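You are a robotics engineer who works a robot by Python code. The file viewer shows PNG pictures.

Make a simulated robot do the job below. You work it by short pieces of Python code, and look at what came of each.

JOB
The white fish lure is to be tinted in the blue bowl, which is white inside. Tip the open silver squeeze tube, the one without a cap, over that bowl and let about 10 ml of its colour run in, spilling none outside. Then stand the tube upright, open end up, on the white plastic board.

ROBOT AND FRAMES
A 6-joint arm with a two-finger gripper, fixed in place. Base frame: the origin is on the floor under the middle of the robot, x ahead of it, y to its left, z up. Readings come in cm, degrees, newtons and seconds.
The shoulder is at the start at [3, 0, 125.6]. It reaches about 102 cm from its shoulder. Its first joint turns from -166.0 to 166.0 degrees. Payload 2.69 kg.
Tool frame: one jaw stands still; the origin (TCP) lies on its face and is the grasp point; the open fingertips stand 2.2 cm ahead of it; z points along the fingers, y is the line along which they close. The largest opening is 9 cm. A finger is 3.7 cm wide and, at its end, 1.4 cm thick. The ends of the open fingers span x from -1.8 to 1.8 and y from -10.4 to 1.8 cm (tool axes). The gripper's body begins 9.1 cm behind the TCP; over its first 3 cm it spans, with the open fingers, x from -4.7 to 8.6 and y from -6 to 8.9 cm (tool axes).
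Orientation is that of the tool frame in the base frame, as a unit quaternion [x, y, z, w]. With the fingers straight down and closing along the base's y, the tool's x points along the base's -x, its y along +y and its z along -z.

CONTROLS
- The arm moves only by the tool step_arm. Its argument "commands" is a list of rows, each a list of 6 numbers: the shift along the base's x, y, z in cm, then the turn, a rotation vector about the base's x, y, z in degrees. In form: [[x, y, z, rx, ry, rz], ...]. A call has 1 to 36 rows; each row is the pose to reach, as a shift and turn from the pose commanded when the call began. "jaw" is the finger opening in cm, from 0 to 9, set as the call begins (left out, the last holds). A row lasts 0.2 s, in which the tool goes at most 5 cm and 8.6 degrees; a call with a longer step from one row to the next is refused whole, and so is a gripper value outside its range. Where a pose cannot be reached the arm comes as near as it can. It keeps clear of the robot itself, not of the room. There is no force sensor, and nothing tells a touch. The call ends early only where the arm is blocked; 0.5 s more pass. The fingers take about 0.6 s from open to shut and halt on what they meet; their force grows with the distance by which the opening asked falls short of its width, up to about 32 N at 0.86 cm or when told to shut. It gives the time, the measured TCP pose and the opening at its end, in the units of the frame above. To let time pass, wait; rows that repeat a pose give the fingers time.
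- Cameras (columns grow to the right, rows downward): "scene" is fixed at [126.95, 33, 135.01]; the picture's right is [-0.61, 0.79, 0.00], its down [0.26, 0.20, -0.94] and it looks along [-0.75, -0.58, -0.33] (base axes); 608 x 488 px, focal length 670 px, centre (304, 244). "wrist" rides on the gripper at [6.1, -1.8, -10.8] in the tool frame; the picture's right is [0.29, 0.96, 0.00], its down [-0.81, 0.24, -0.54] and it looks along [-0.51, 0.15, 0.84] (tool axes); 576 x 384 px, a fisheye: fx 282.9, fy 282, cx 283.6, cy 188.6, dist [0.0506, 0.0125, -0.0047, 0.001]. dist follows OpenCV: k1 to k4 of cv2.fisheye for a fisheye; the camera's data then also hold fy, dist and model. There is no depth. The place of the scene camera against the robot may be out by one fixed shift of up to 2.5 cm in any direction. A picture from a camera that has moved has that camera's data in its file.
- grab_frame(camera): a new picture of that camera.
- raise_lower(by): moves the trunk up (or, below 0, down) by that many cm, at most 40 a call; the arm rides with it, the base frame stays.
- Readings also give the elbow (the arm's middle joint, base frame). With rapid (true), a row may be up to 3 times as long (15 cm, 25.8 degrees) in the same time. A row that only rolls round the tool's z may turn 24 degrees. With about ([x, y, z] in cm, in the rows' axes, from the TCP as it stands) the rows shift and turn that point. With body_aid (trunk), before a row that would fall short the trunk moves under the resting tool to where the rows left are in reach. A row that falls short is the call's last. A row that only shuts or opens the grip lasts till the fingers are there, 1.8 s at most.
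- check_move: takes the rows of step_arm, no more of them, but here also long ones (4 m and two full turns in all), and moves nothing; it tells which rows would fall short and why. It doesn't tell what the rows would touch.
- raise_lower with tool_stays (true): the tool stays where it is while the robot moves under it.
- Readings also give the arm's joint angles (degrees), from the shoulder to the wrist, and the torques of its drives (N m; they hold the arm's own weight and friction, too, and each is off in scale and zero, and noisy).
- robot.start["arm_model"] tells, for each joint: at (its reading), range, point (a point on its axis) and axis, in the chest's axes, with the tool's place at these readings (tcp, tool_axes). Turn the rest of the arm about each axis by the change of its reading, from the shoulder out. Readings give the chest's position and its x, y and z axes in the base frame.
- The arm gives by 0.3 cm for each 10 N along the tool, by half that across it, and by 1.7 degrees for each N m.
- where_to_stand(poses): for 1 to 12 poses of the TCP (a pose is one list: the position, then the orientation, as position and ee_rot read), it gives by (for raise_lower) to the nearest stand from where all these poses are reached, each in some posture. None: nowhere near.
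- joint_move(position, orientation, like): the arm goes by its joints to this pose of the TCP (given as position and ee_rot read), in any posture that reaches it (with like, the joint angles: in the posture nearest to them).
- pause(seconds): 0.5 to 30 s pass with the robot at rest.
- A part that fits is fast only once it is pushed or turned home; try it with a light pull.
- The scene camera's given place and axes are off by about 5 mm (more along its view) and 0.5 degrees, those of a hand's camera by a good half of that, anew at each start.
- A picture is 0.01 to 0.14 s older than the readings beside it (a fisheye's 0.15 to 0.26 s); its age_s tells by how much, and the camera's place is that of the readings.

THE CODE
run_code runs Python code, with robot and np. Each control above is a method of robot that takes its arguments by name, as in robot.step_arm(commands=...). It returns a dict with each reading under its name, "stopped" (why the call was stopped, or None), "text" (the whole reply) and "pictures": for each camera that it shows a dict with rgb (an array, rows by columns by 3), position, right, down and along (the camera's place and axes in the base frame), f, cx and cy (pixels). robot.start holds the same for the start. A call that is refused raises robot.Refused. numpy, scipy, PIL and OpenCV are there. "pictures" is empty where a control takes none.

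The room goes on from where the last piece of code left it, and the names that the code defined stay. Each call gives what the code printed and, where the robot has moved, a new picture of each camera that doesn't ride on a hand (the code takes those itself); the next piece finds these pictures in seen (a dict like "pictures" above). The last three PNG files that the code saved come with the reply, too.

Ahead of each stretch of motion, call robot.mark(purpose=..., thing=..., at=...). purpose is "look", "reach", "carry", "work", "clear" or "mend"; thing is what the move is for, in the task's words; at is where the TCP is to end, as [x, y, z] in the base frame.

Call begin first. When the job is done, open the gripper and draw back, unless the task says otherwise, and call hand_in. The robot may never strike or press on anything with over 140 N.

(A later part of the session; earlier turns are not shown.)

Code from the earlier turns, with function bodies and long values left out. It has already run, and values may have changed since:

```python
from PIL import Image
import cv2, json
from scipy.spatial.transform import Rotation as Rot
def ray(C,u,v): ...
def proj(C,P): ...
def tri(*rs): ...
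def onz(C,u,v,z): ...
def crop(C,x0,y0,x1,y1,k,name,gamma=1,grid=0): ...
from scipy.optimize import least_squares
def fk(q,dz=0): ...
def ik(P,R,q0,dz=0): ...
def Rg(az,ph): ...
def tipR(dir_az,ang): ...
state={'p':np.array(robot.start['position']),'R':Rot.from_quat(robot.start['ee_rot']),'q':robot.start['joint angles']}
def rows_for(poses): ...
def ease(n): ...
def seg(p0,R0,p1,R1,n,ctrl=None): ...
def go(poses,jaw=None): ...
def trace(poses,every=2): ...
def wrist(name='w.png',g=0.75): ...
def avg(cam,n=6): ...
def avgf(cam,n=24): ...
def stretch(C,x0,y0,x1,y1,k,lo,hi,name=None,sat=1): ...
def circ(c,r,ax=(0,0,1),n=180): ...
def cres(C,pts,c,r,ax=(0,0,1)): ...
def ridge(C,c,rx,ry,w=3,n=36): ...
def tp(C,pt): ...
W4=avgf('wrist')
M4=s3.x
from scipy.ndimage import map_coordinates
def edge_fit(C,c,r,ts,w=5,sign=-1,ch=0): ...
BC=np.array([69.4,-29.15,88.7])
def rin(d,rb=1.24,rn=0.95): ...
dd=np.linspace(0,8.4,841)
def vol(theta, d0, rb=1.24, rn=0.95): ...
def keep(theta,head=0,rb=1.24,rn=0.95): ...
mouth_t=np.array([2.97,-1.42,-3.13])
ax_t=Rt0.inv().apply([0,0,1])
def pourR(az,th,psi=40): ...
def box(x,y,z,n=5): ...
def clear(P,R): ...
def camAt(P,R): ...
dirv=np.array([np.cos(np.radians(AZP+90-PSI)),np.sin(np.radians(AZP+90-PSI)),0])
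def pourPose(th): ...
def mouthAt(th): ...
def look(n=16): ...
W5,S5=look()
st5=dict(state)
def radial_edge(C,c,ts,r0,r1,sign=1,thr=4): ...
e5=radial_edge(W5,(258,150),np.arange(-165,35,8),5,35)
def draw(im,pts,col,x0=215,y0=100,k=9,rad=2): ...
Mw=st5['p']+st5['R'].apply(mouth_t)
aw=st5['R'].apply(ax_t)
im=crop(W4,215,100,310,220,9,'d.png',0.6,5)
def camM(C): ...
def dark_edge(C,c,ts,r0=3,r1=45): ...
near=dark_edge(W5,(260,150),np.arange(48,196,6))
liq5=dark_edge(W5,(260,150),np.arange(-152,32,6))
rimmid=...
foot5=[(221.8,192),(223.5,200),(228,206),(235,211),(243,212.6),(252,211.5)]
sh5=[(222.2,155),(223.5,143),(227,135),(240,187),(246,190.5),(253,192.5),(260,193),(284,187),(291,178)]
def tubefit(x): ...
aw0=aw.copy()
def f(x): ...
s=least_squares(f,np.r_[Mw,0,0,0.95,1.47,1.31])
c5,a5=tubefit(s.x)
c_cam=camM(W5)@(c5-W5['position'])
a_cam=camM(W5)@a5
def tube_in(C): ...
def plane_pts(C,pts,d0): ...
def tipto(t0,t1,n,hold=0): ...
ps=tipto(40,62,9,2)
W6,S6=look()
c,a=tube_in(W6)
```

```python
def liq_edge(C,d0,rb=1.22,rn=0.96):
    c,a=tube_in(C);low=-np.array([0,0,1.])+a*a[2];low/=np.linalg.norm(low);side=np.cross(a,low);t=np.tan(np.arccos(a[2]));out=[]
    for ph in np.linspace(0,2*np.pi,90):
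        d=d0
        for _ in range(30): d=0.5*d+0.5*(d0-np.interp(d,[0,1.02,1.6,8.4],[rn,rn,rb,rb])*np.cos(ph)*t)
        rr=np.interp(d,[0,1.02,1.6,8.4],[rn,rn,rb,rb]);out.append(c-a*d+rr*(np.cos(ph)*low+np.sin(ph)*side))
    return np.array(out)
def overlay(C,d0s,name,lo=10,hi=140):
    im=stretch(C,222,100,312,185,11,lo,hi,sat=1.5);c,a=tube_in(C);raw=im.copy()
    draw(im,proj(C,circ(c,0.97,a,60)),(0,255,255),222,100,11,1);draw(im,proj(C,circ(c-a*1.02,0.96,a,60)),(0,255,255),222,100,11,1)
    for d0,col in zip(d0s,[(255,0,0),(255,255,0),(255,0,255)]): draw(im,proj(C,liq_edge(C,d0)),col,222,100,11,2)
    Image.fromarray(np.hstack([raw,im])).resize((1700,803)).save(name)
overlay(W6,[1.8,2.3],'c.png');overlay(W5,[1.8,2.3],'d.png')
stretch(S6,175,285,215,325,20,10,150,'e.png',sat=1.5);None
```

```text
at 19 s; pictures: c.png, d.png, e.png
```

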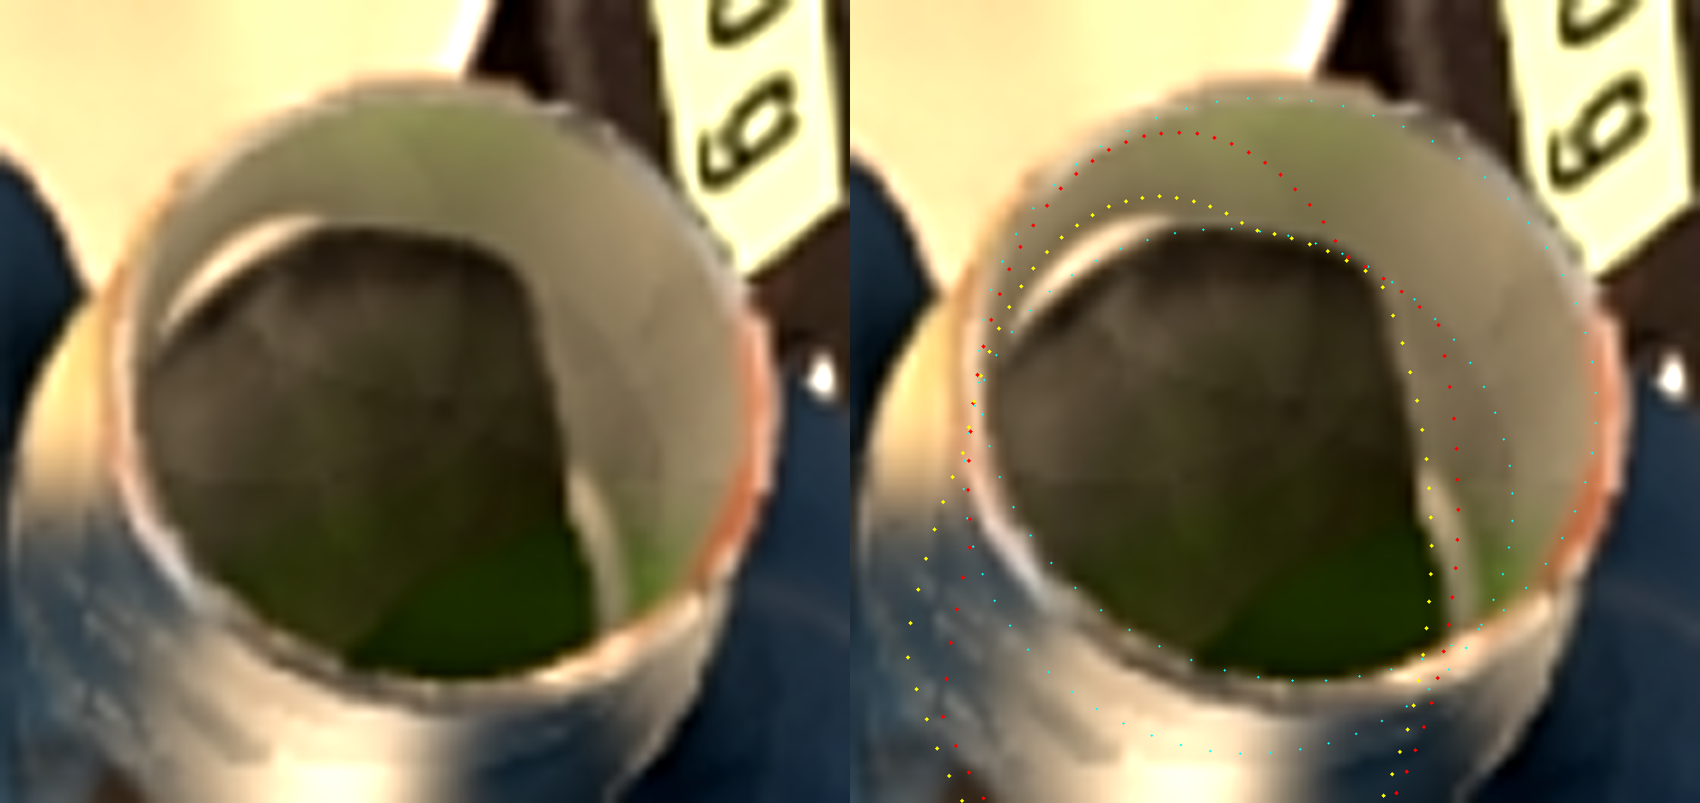

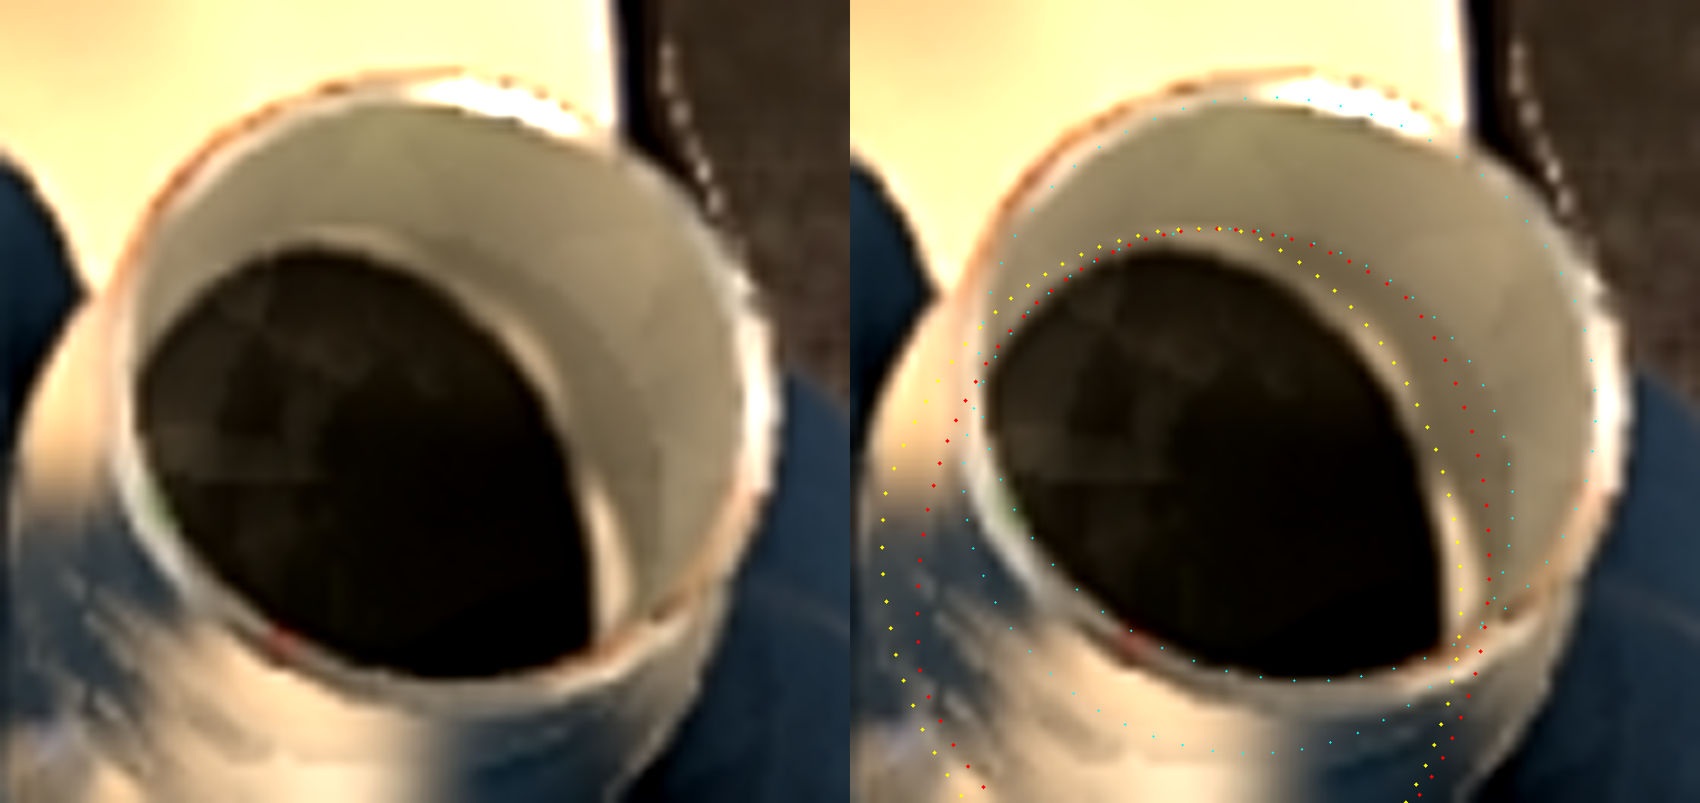

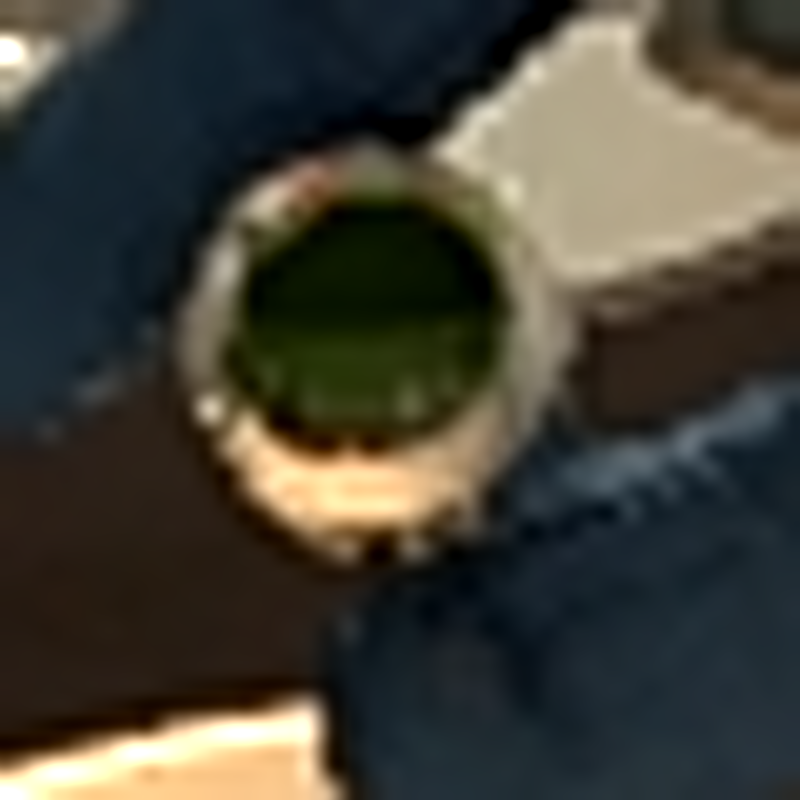

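```python
def prof(d,p): return np.interp(d,[0,p[2],p[3],8.4],[p[1],p[1],p[0],p[0]])
def volp(theta,d0,p):
    r=prof(dd,p);t=np.tan(np.radians(max(theta,1e-3)));s=np.clip((d0-dd)/t/r,-1,1)
    return float(np.sum(r*r*(np.arccos(s)-s*np.sqrt(1-s*s)))*0.01)
from scipy.optimize import brentq
def d0_of(V,theta,p): return brentq(lambda d:volp(theta,d,p)-V,-3,30)
def tilt_of(C): return float(np.degrees(np.arccos(tube_in(C)[1][2])))
def edge_res(C,pts,d0,p,ca=None):
    # signed margin: largest (radius - wall radius) along the ray from the mouth to the liquid plane
    c,a=tube_in(C) if ca is None else ca;z=(c-a*d0)[2];out=[]
    for u,v in pts:
        o,d=ray(C,u,v);s1=(z-o[2])/d[2];s0=((c-o)@a)/(d@a)+0.3
        s=np.linspace(min(s0,s1),s1,60);P=o+np.outer(s,d);dep=(c-P)@a;rr=np.linalg.norm(P-(c-np.outer(dep,a)),axis=1)
        out.append(np.max(rr-prof(dep,p))*28)
    return np.array(out)
liq6=dark_edge(W6,(260,150),np.arange(-92,32,6)); print(liq6.round(1).tolist())
tongue6=[(240,130.5),(244,126),(250,123),(256,122.3)]
gl4=[(245,134),(250,132),(256,131.5),(262,132.5),(270,135),(278,140),(284,147),(287.5,157),(237,137)]
def f(x,rbfix=None):
    V=x[0];p=x[1:5].copy()
    if rbfix: p[0]=rbfix
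    return np.r_[edge_res(W5,liq5,d0_of(V,tilt_of(W5),p),p),edge_res(W6,liq6,d0_of(V,tilt_of(W6),p),p),edge_res(W6,tongue6,d0_of(V,tilt_of(W6),p),p)*.5,(p[1]-0.96)*30,(x[1]-p[0])]
for rbf in(None,1.12,1.17,1.22,1.27):
    s=least_squares(f,[27,1.2,0.96,1.02,1.7],kwargs={'rbfix':rbf},diff_step=1e-3,loss='soft_l1',f_scale=.5);V=s.x[0];p=s.x[1:5].copy()
    if rbf:p[0]=rbf
    d00=d0_of(V,0,p)
    th=[brentq(lambda t:volp(t,p[1]*np.tan(np.radians(t))-h/np.cos(np.radians(t)),p)-(V-dv),40,89.5) for dv,h in((0,0),(10,0),(10,.1),(10,.2))]
    print(rbf,s.x.round(3),'rms',np.std(s.fun).round(2),'d0',round(d00,2),round(d0_of(V,tilt_of(W6),p),2),'onset,10ml',np.round(th,1),'glint',edge_res(W4,gl4,d00,p,(M4,np.array([0,0,1.]))).round(1))
```

```text
[[259.1, 123.6], [261.8, 123.6], [264.6, 124.0], [267.3, 124.5], [270.2, 124.8], [272.9, 125.8], [275.3, 127.4], [277.2, 129.5], [278.4, 132.2], [278.7, 135.4], [279.3, 137.9], [280.3, 140.1], [280.4, 142.6], [280.9, 144.8], [281.4, 147.0], [281.5, 149.2], [281.5, 151.5], [281.6, 153.8], [282.9, 156.6], [284.5, 159.9], [284.5, 163.0]]
None [27.575  1.223  0.959  1.029  1.567] rms 0.77 d0 2.54 2.47 onset,10ml [68.1 78.3 79.5 80.8] glint [1.2 2.3 2.6 2.3 2.5 2.7 2.4 1.1 1.7]
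1.12 [25.474  1.203  0.953  2.085  2.001] rms 1.49 d0 1.89 1.72 onset,10ml [61.  77.6 78.9 80.2] glint [2.4 2.8 2.5 2.  2.1 2.6 3.2 3.4 4.2]
1.17 [25.858  1.17   0.943  0.966  1.578] rms 0.87 d0 2.39 2.32 onset,10ml [67.3 78.7 79.9 81.2] glint [1.2 2.1 2.3 1.9 2.2 2.4 2.3 1.3 1.9]
1.22 [27.505  1.22   0.964  1.052  0.959] rms 0.83 d0 2.52 2.49 onset,10ml [68.2 78.3 79.6 80.8] glint [1.  2.1 2.4 2.1 2.4 2.6 2.3 1.  1.6]
Traceback (most recent call last):
  File "code22", line 25, in <module>
    s=least_squares(f,[27,1.2,0.96,1.02,1.7],kwargs={'rbfix':rbf},diff_step=1e-3,loss='soft_l1',f_scale=.5);V=s.x[0];p=s.x[1:5].copy()
  File "code22", line 23, in f
    return np.r_[edge_res(W5,liq5,d0_of(V,tilt_of(W5),p),p),edge_res(W6,liq6,d0_of(V,tilt_of(W6),p),p),edge_res(W6,tongue6,d0_of(V,tilt_of(W6),p),p)*.5,(p[1]-0.96)*30,(x[1]-p[0])]
                                  ~~~~~^^^^^^^^^^^^^^^^^
  File "code22", line 7, in d0_of
    def d0_of(V,theta,p): return brentq(lambda d:volp(theta,d,p)-V,-3,30)
                                 ~~~~~~^^^^^^^^^^^^^^^^^^^^^^^^^^^^^^^^^^
ValueError: f(a) and f(b) must have different signs
at 19 s; pictures: none, as the robot has not moved
```

```python
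ps=tipto(62,74.5,8,2)
robot.mark(purpose='work',thing='open silver squeeze tube',at=ps[-1][0].round(1).tolist())
r=go(ps)
def burst(n=4,dt=0.6):
    import time
    ims=[];Cs=[]
    for i in range(n):
        a=robot.grab_frame(camera='wrist');b=robot.grab_frame(camera='scene');C=a['pictures']['wrist'];Sx=b['pictures']['scene'];Cs.append((C,Sx))
        ims.append(np.vstack([cv2.resize(C['rgb'][0:190,40:320],(448,304),interpolation=cv2.INTER_CUBIC),cv2.resize(Sx['rgb'][285:385,143:255],(448,400),interpolation=cv2.INTER_CUBIC)]))
        if i<n-1: time.sleep(dt)
    Image.fromarray((255*(np.hstack(ims)/255.)**0.75).astype(np.uint8)).save('b.png');return Cs
B7=burst()
W7=avgf('wrist',12);S7=avgf('scene',6);st7=dict(state);crop(W7,0,0,576,384,2.5,'w.png',0.85,20)
print(tilt_of(W7));overlay(W7,[0.96*np.tan(np.radians(tilt_of(W7))),2.5],'c.png')
```

```text
clear [1.9 1.8]
t: 20.6
position: [67.75, -32.33, 94.34]
ee_rot: [0.884, 0.114, -0.056, 0.45]
grip_width: 2.26
joint angles: [11.5, 70.0, 0.0, 72.5, -74.3, 55.5, -150.4]
joint torques: [1.54, -34.45, 0.51, -7.62, -0.99, 0.92, 0.07]
elbow: [41.75, -7.85, 136.12]
joints allow a turn about the tool's z of: [320.0, -20.0]
trunk travel left (down, up): [-32.5, 21.5]
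chest position: [0.49, -0.13, 125.63]
chest axes: [[1.0, 0.0, -0.0042], [0.0, 1.0, 0.001], [0.0042, -0.001, 1.0]]
err [-0.01  0.24  0.29] [0.63 0.08 0.  ] stopped None
73.52667237965991
at 24 s; pictures: scene, b.png, w.png, c.png
```

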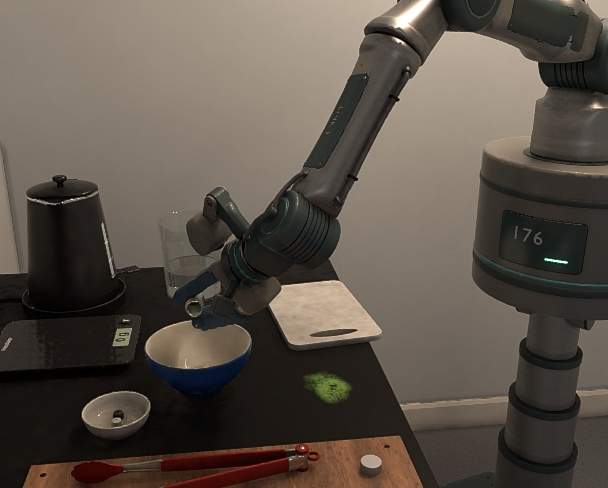

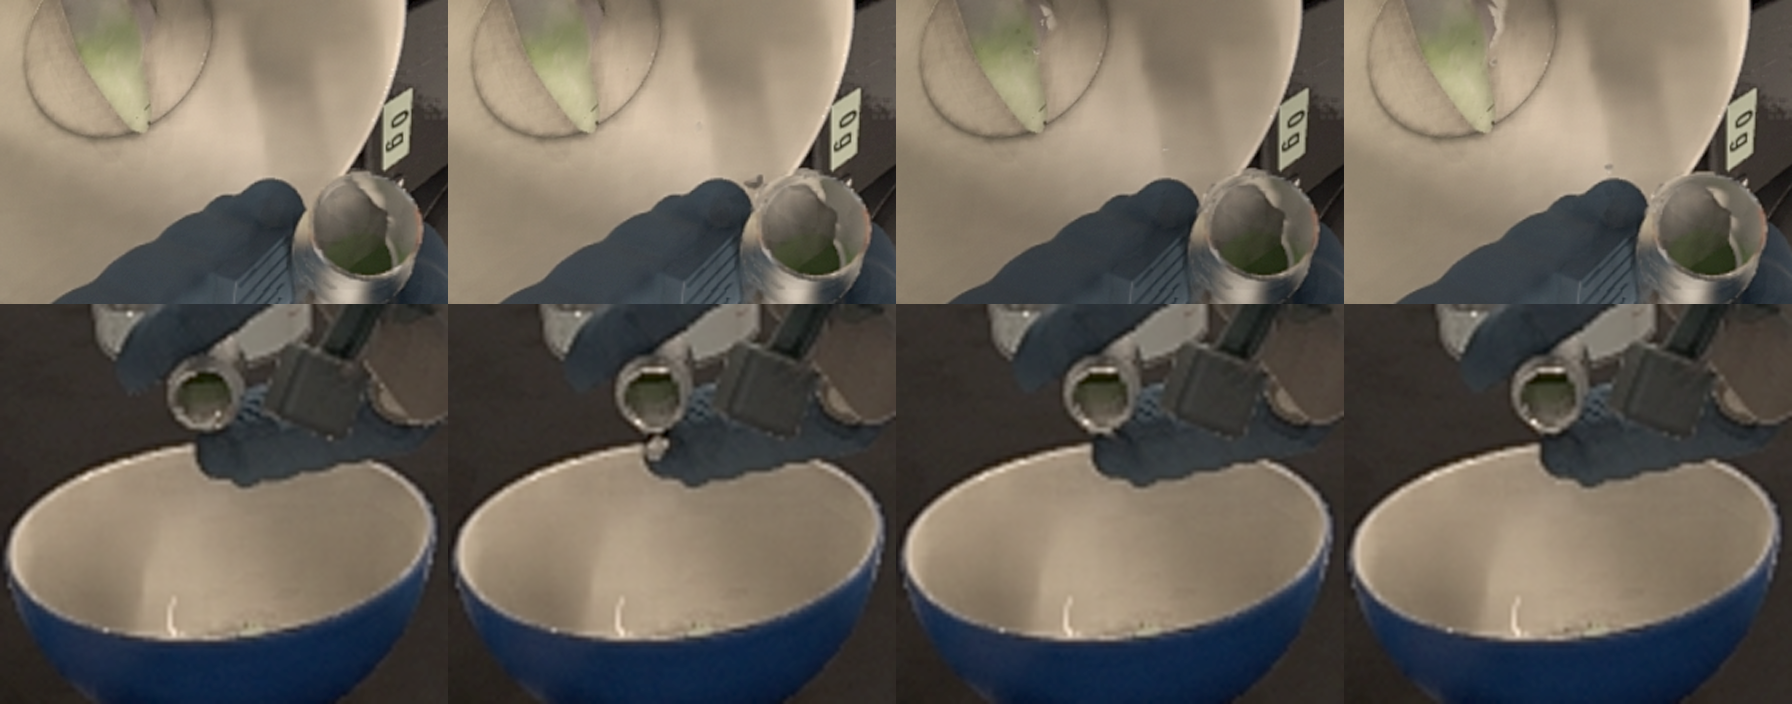

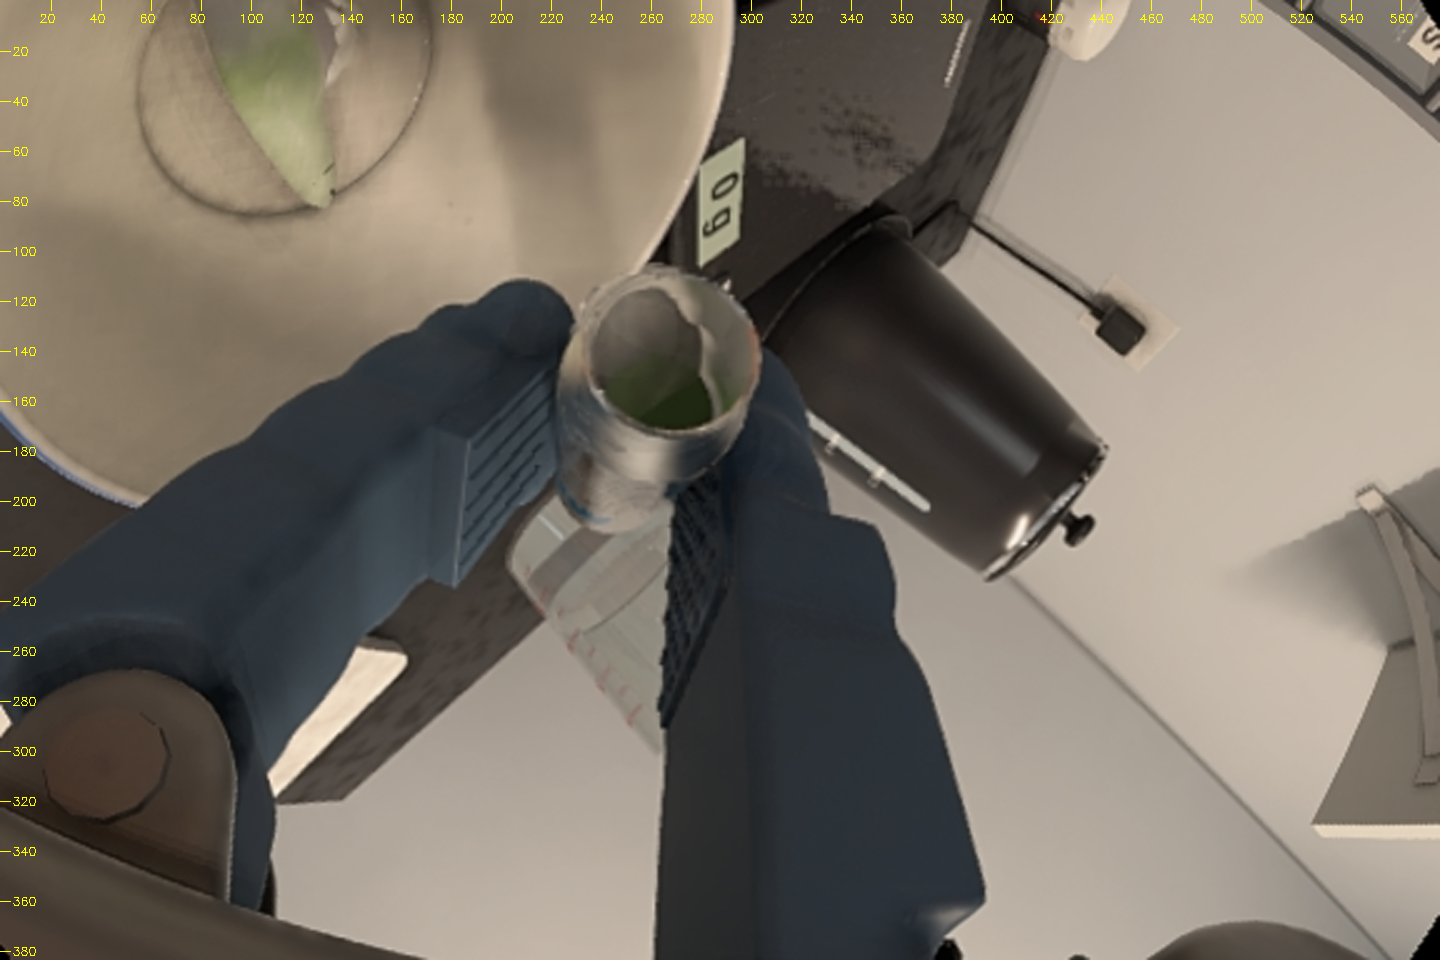

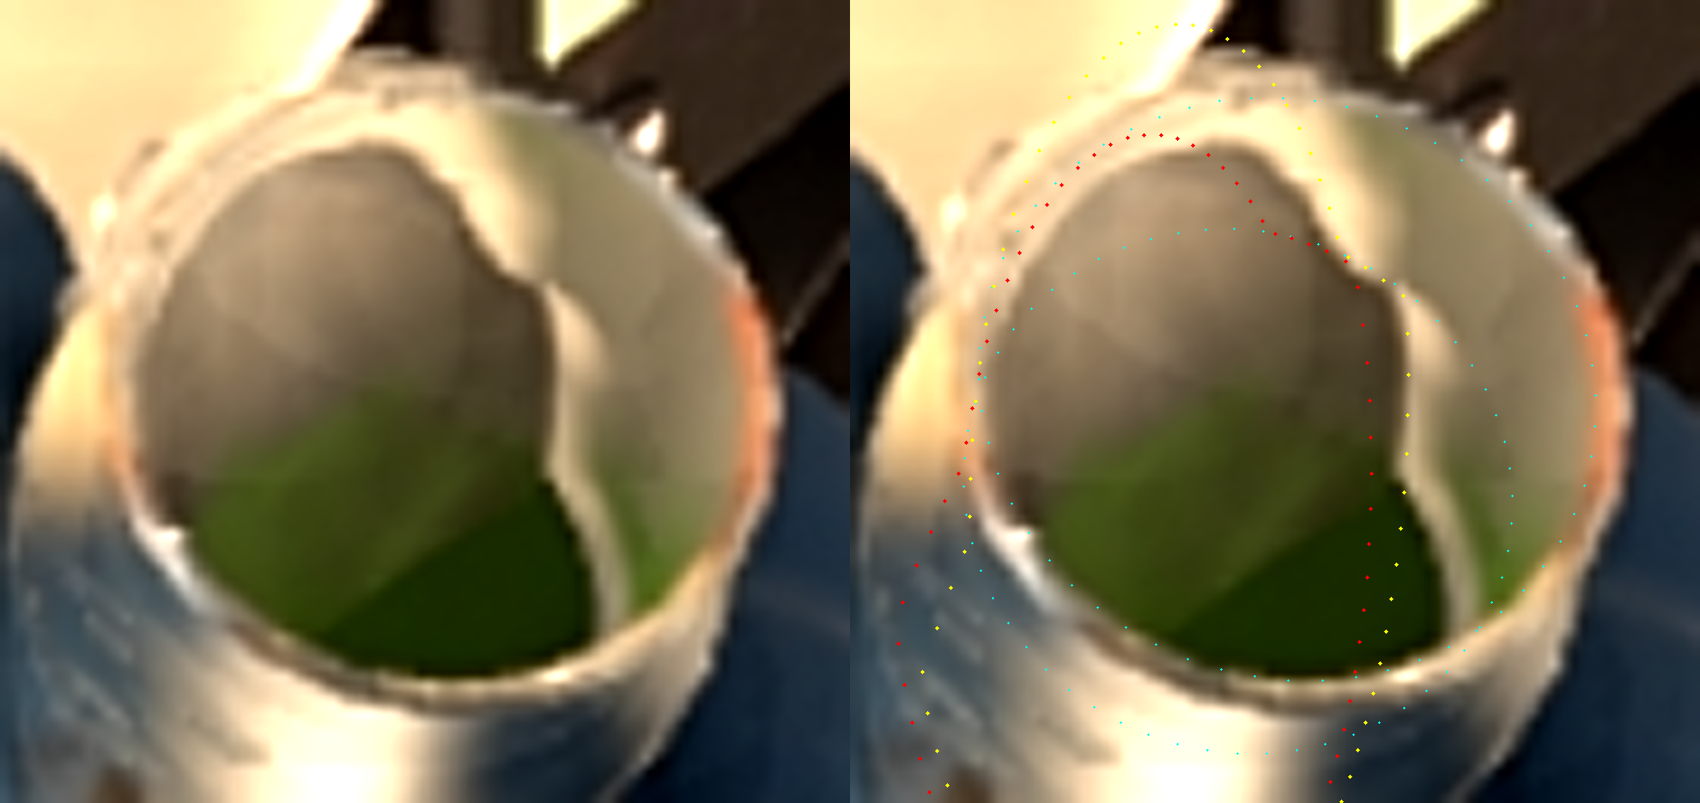

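```python
PP=np.array([1.22,0.96,1.03,1.57]);V0=27.5
def est(C,pts):
    s=least_squares(lambda x:edge_res(C,pts,x[0],PP),[2.6],diff_step=1e-3,loss='soft_l1',f_scale=.5);th=tilt_of(C);d0=s.x[0]
    print('tilt %.1f d0 %.2f V %.1f head %.2f rms %.2f'%(th,d0,volp(th,d0,PP),(PP[1]*np.tan(np.radians(th))-d0)*np.cos(np.radians(th)),np.std(s.fun)));return d0
def right_edge(C,vs,u0=268,u1=292):
    g=C.get('f32',C['rgb'].astype(float)).mean(2);out=[]
    for v in vs:
        x=np.arange(u0,u1,0.1);val=map_coordinates(g,[np.full_like(x,v),x],order=3);out.append((x[np.gradient(val).argmax()],v))
    return np.array(out)
for C in [W6]+[b[0] for b in B7]+[W7]:
    e=right_edge(C,range(135,148,2));print(e[:,0].round(1),end=' ');est(C,e)
W8=avgf('wrist',4);e=right_edge(W8,range(135,148,2));print(e[:,0].round(1),end=' ');est(W8,e)
Image.fromarray(np.hstack([stretch(C,45,0,185,100,6,50,200) for C in(B7[0][0],W8)])).save('c.png')
Image.fromarray(np.hstack([stretch(C,210,85,310,185,5,10,190) for C in(B7[0][0],B7[1][0],W8)])).save('d.png')
```

```text
[278.5 279.3 279.6 280.4 280.5 280.8 281.4] tilt 61.3 d0 2.45 V 27.5 head -0.33 rms 0.19
[281.5 281.7 281.6 281.6 281.5 280.8 280.6] tilt 73.5 d0 2.35 V 27.0 head 0.26 rms 0.48
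[283.  282.9 281.8 281.6 281.8 281.6 281.6] tilt 73.5 d0 2.26 V 27.3 head 0.28 rms 0.73
[282.8 281.7 281.6 281.6 281.5 281.3 280.5] tilt 73.5 d0 2.33 V 27.1 head 0.26 rms 0.80
[280.8 281.4 281.4 281.5 280.6 280.4 280.4] tilt 73.5 d0 2.44 V 26.6 head 0.23 rms 0.59
[280.4 280.5 280.5 280.4 280.4 280.3 279.8] tilt 73.5 d0 2.54 V 26.3 head 0.20 rms 0.28
[279.5 279.5 279.5 279.4 279.4 279.3 279.2] tilt 73.5 d0 2.71 V 25.6 head 0.15 rms 0.20
at 28 s; pictures: c.png, d.png
```

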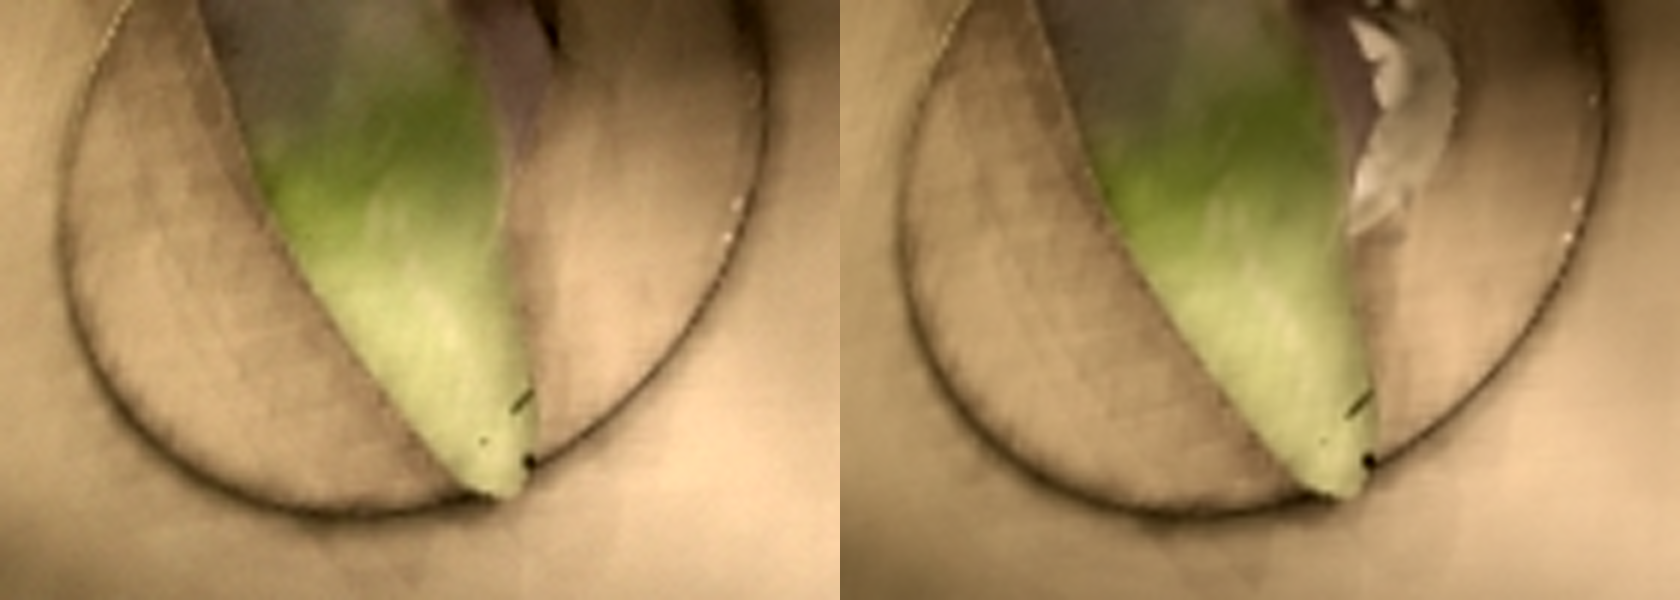

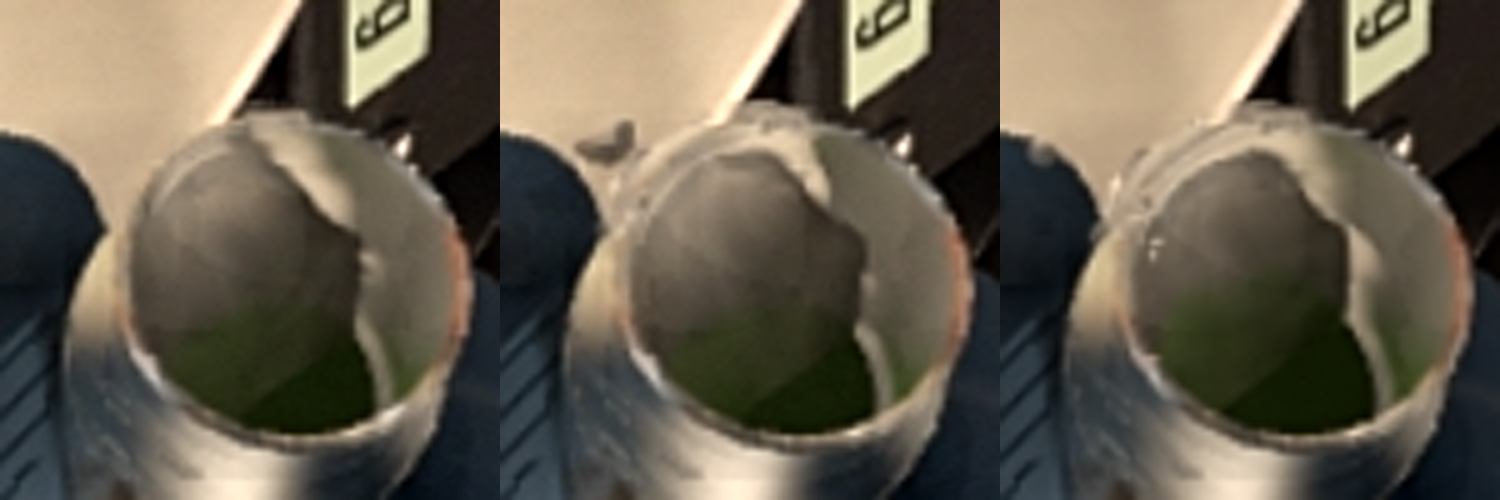

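```python
def mouthAt(th): return BC+dirv*np.interp(th,[74.5,82],[0.8,0.4])+[0,0,np.interp(th,[40,65,80,90],[8.8,6.2,5.0,4.5])]-np.array([-0.3,0.2,0.3])*np.array([1,1,0])
ps=[pourPose(74.5+(81.7-74.5)*t) for t in ease(8)]
robot.mark(purpose='work',thing='open silver squeeze tube',at=ps[-1][0].round(1).tolist())
r=go(ps)
import time
L=[]
for i in range(4):
    C=robot.grab_frame(camera='wrist')['pictures']['wrist'];Sx=robot.grab_frame(camera='scene')['pictures']['scene'];L.append((C,Sx))
    if i<3: time.sleep(0.5)
ims=[np.vstack([cv2.resize(C['rgb'][0:190,40:320],(448,304),interpolation=cv2.INTER_CUBIC),cv2.resize(C['rgb'][95:185,217:317],(448,403),interpolation=cv2.INTER_CUBIC),cv2.resize(Sx['rgb'][285:385,143:255],(448,400),interpolation=cv2.INTER_CUBIC)]) for C,Sx in L]
Image.fromarray((255*(np.hstack(ims)/255.)**0.75).astype(np.uint8)).save('b.png',compress_level=1)
for C,_ in L:
    e=right_edge(C,range(135,148,2),262,292);print(e[:,0].round(1),end=' ');est(C,e)
```

```text
t: 29.6
position: [67.42, -32.67, 94.28]
ee_rot: [0.858, 0.132, -0.101, 0.487]
grip_width: 2.26
joint angles: [10.6, 72.9, 0.0, 68.9, -75.4, 62.0, -154.2]
joint torques: [1.05, -33.67, 0.45, -7.43, -1.03, 1.12, 0.05]
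elbow: [42.44, -7.37, 133.76]
joints allow a turn about the tool's z of: [320.0, -10.0]
trunk travel left (down, up): [-32.5, 21.5]
chest position: [0.59, -0.13, 125.53]
chest axes: [[1.0, 0.0, -0.0043], [0.0, 1.0, 0.0009], [0.0043, -0.0009, 1.0]]
err [-0.09  0.16  0.2 ] [0.16 0.16 0.03] stopped None
[282.9 283.  281.5 281.4 281.5 281.5 280.5] tilt 81.0 d0 2.37 V 24.2 head 0.58 rms 0.81
[282.4 281.7 281.6 281.6 281.6 280.4 280.3] tilt 81.0 d0 2.50 V 23.9 head 0.56 rms 0.73
[281.7 281.6 281.5 281.2 280.5 280.5 280.4] tilt 81.0 d0 2.59 V 23.6 head 0.54 rms 0.78
[280.8 280.5 280.5 280.3 279.6 279.4 279.3] tilt 81.0 d0 2.86 V 22.8 head 0.50 rms 0.62
at 31 s; pictures: scene, b.png
```

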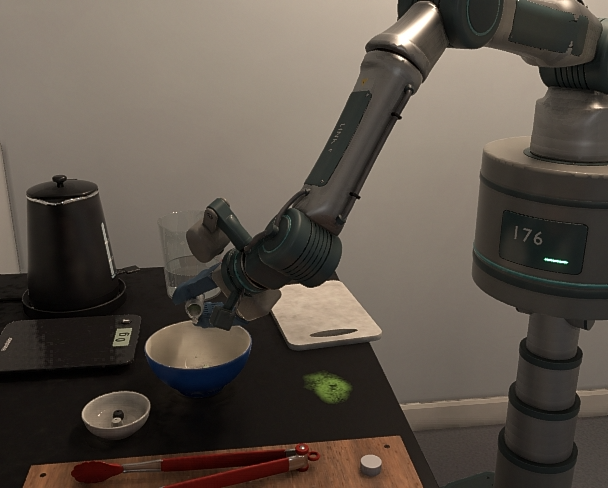

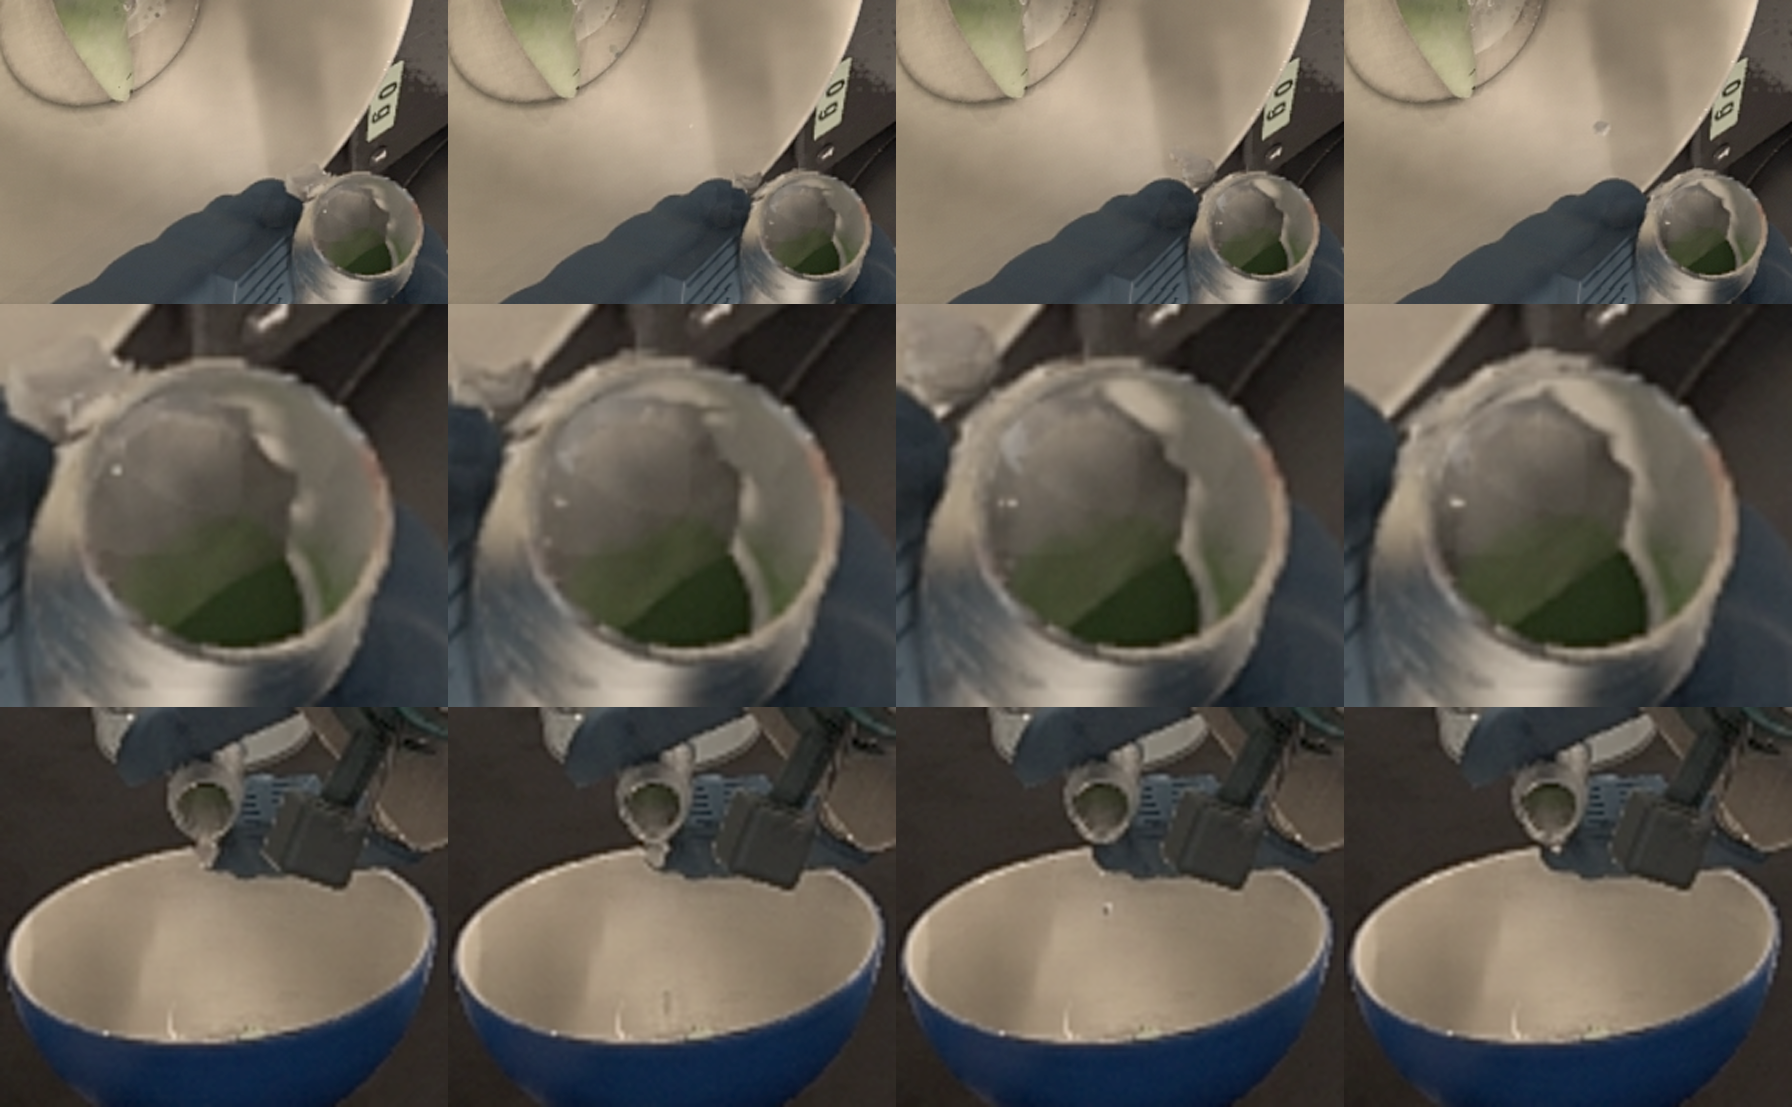

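```python
back=[pourPose(81.7+(40-81.7)*t) for t in ease(10)]
LOG=[];t0=time.time();vs=[]
for i in range(60):
    C=robot.grab_frame(camera='wrist')['pictures']['wrist']
    e=right_edge(C,range(137,148,2),262,286)
    s=least_squares(lambda x:edge_res(C,e,x[0],PP),[3.5],diff_step=1e-3,loss='soft_l1',f_scale=.5);V=volp(tilt_of(C),s.x[0],PP)
    LOG.append((C,V,time.time()-t0));vs.append(V);print(round(time.time()-t0,1),e[:,0].round(1),round(V,2))
    if (len(vs)>1 and np.mean(vs[-2:])<17.8) or time.time()-t0>16: break
    time.sleep(0.4)
robot.mark(purpose='work',thing='open silver squeeze tube',at=back[-1][0].round(1).tolist())
r=go(back)
sel=[LOG[int(k)][0] for k in np.linspace(0,len(LOG)-1,4)]
ims=[np.vstack([cv2.resize(C['rgb'][0:190,40:320],(448,304),interpolation=cv2.INTER_CUBIC),cv2.resize(C['rgb'][95:185,217:317],(448,403),interpolation=cv2.INTER_CUBIC)]) for C in sel]
Image.fromarray((255*(np.hstack(ims)/255.)**0.75).astype(np.uint8)).save('b.png',compress_level=1)
time.sleep(1.0)
W9=avgf('wrist',16);S9=avgf('scene',6);st9=dict(state);crop(W9,0,0,576,384,2.5,'w.png',0.85,20)
overlay(W9,[2.5,4.6],'c.png')
```

```text
9.4 [279.4 278.1 277.9 277.7 277.8 277.8] 21.36
12.5 [278.5 278.2 277.9 278.2 277.6 277.7] 21.25
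15.5 [278.4 277.9 278.1 277.7 277.6 277.6] 21.16
18.7 [278.7 278.3 276.5 276.7 277.5 277.6] 21.04
t: 38.8
position: [68.26, -31.84, 95.21]
ee_rot: [0.95, 0.024, 0.153, 0.271]
grip_width: 2.26
joint angles: [18.8, 58.5, 0.0, 87.6, -79.3, 23.0, -129.1]
joint torques: [1.85, -31.98, 0.42, -7.71, -0.49, 0.31, 0.01]
elbow: [37.96, -11.76, 143.75]
joints allow a turn about the tool's z of: [300.0, -40.0]
trunk travel left (down, up): [-32.5, 21.5]
chest position: [0.54, -0.16, 125.53]
chest axes: [[1.0, 0.0, -0.0039], [0.0, 1.0, 0.0012], [0.0039, -0.0012, 1.0]]
err [-0.09  0.14  0.31] [ 0.3   0.24 -0.09] stopped None
at 41 s; pictures: scene, b.png, w.png, c.png
```

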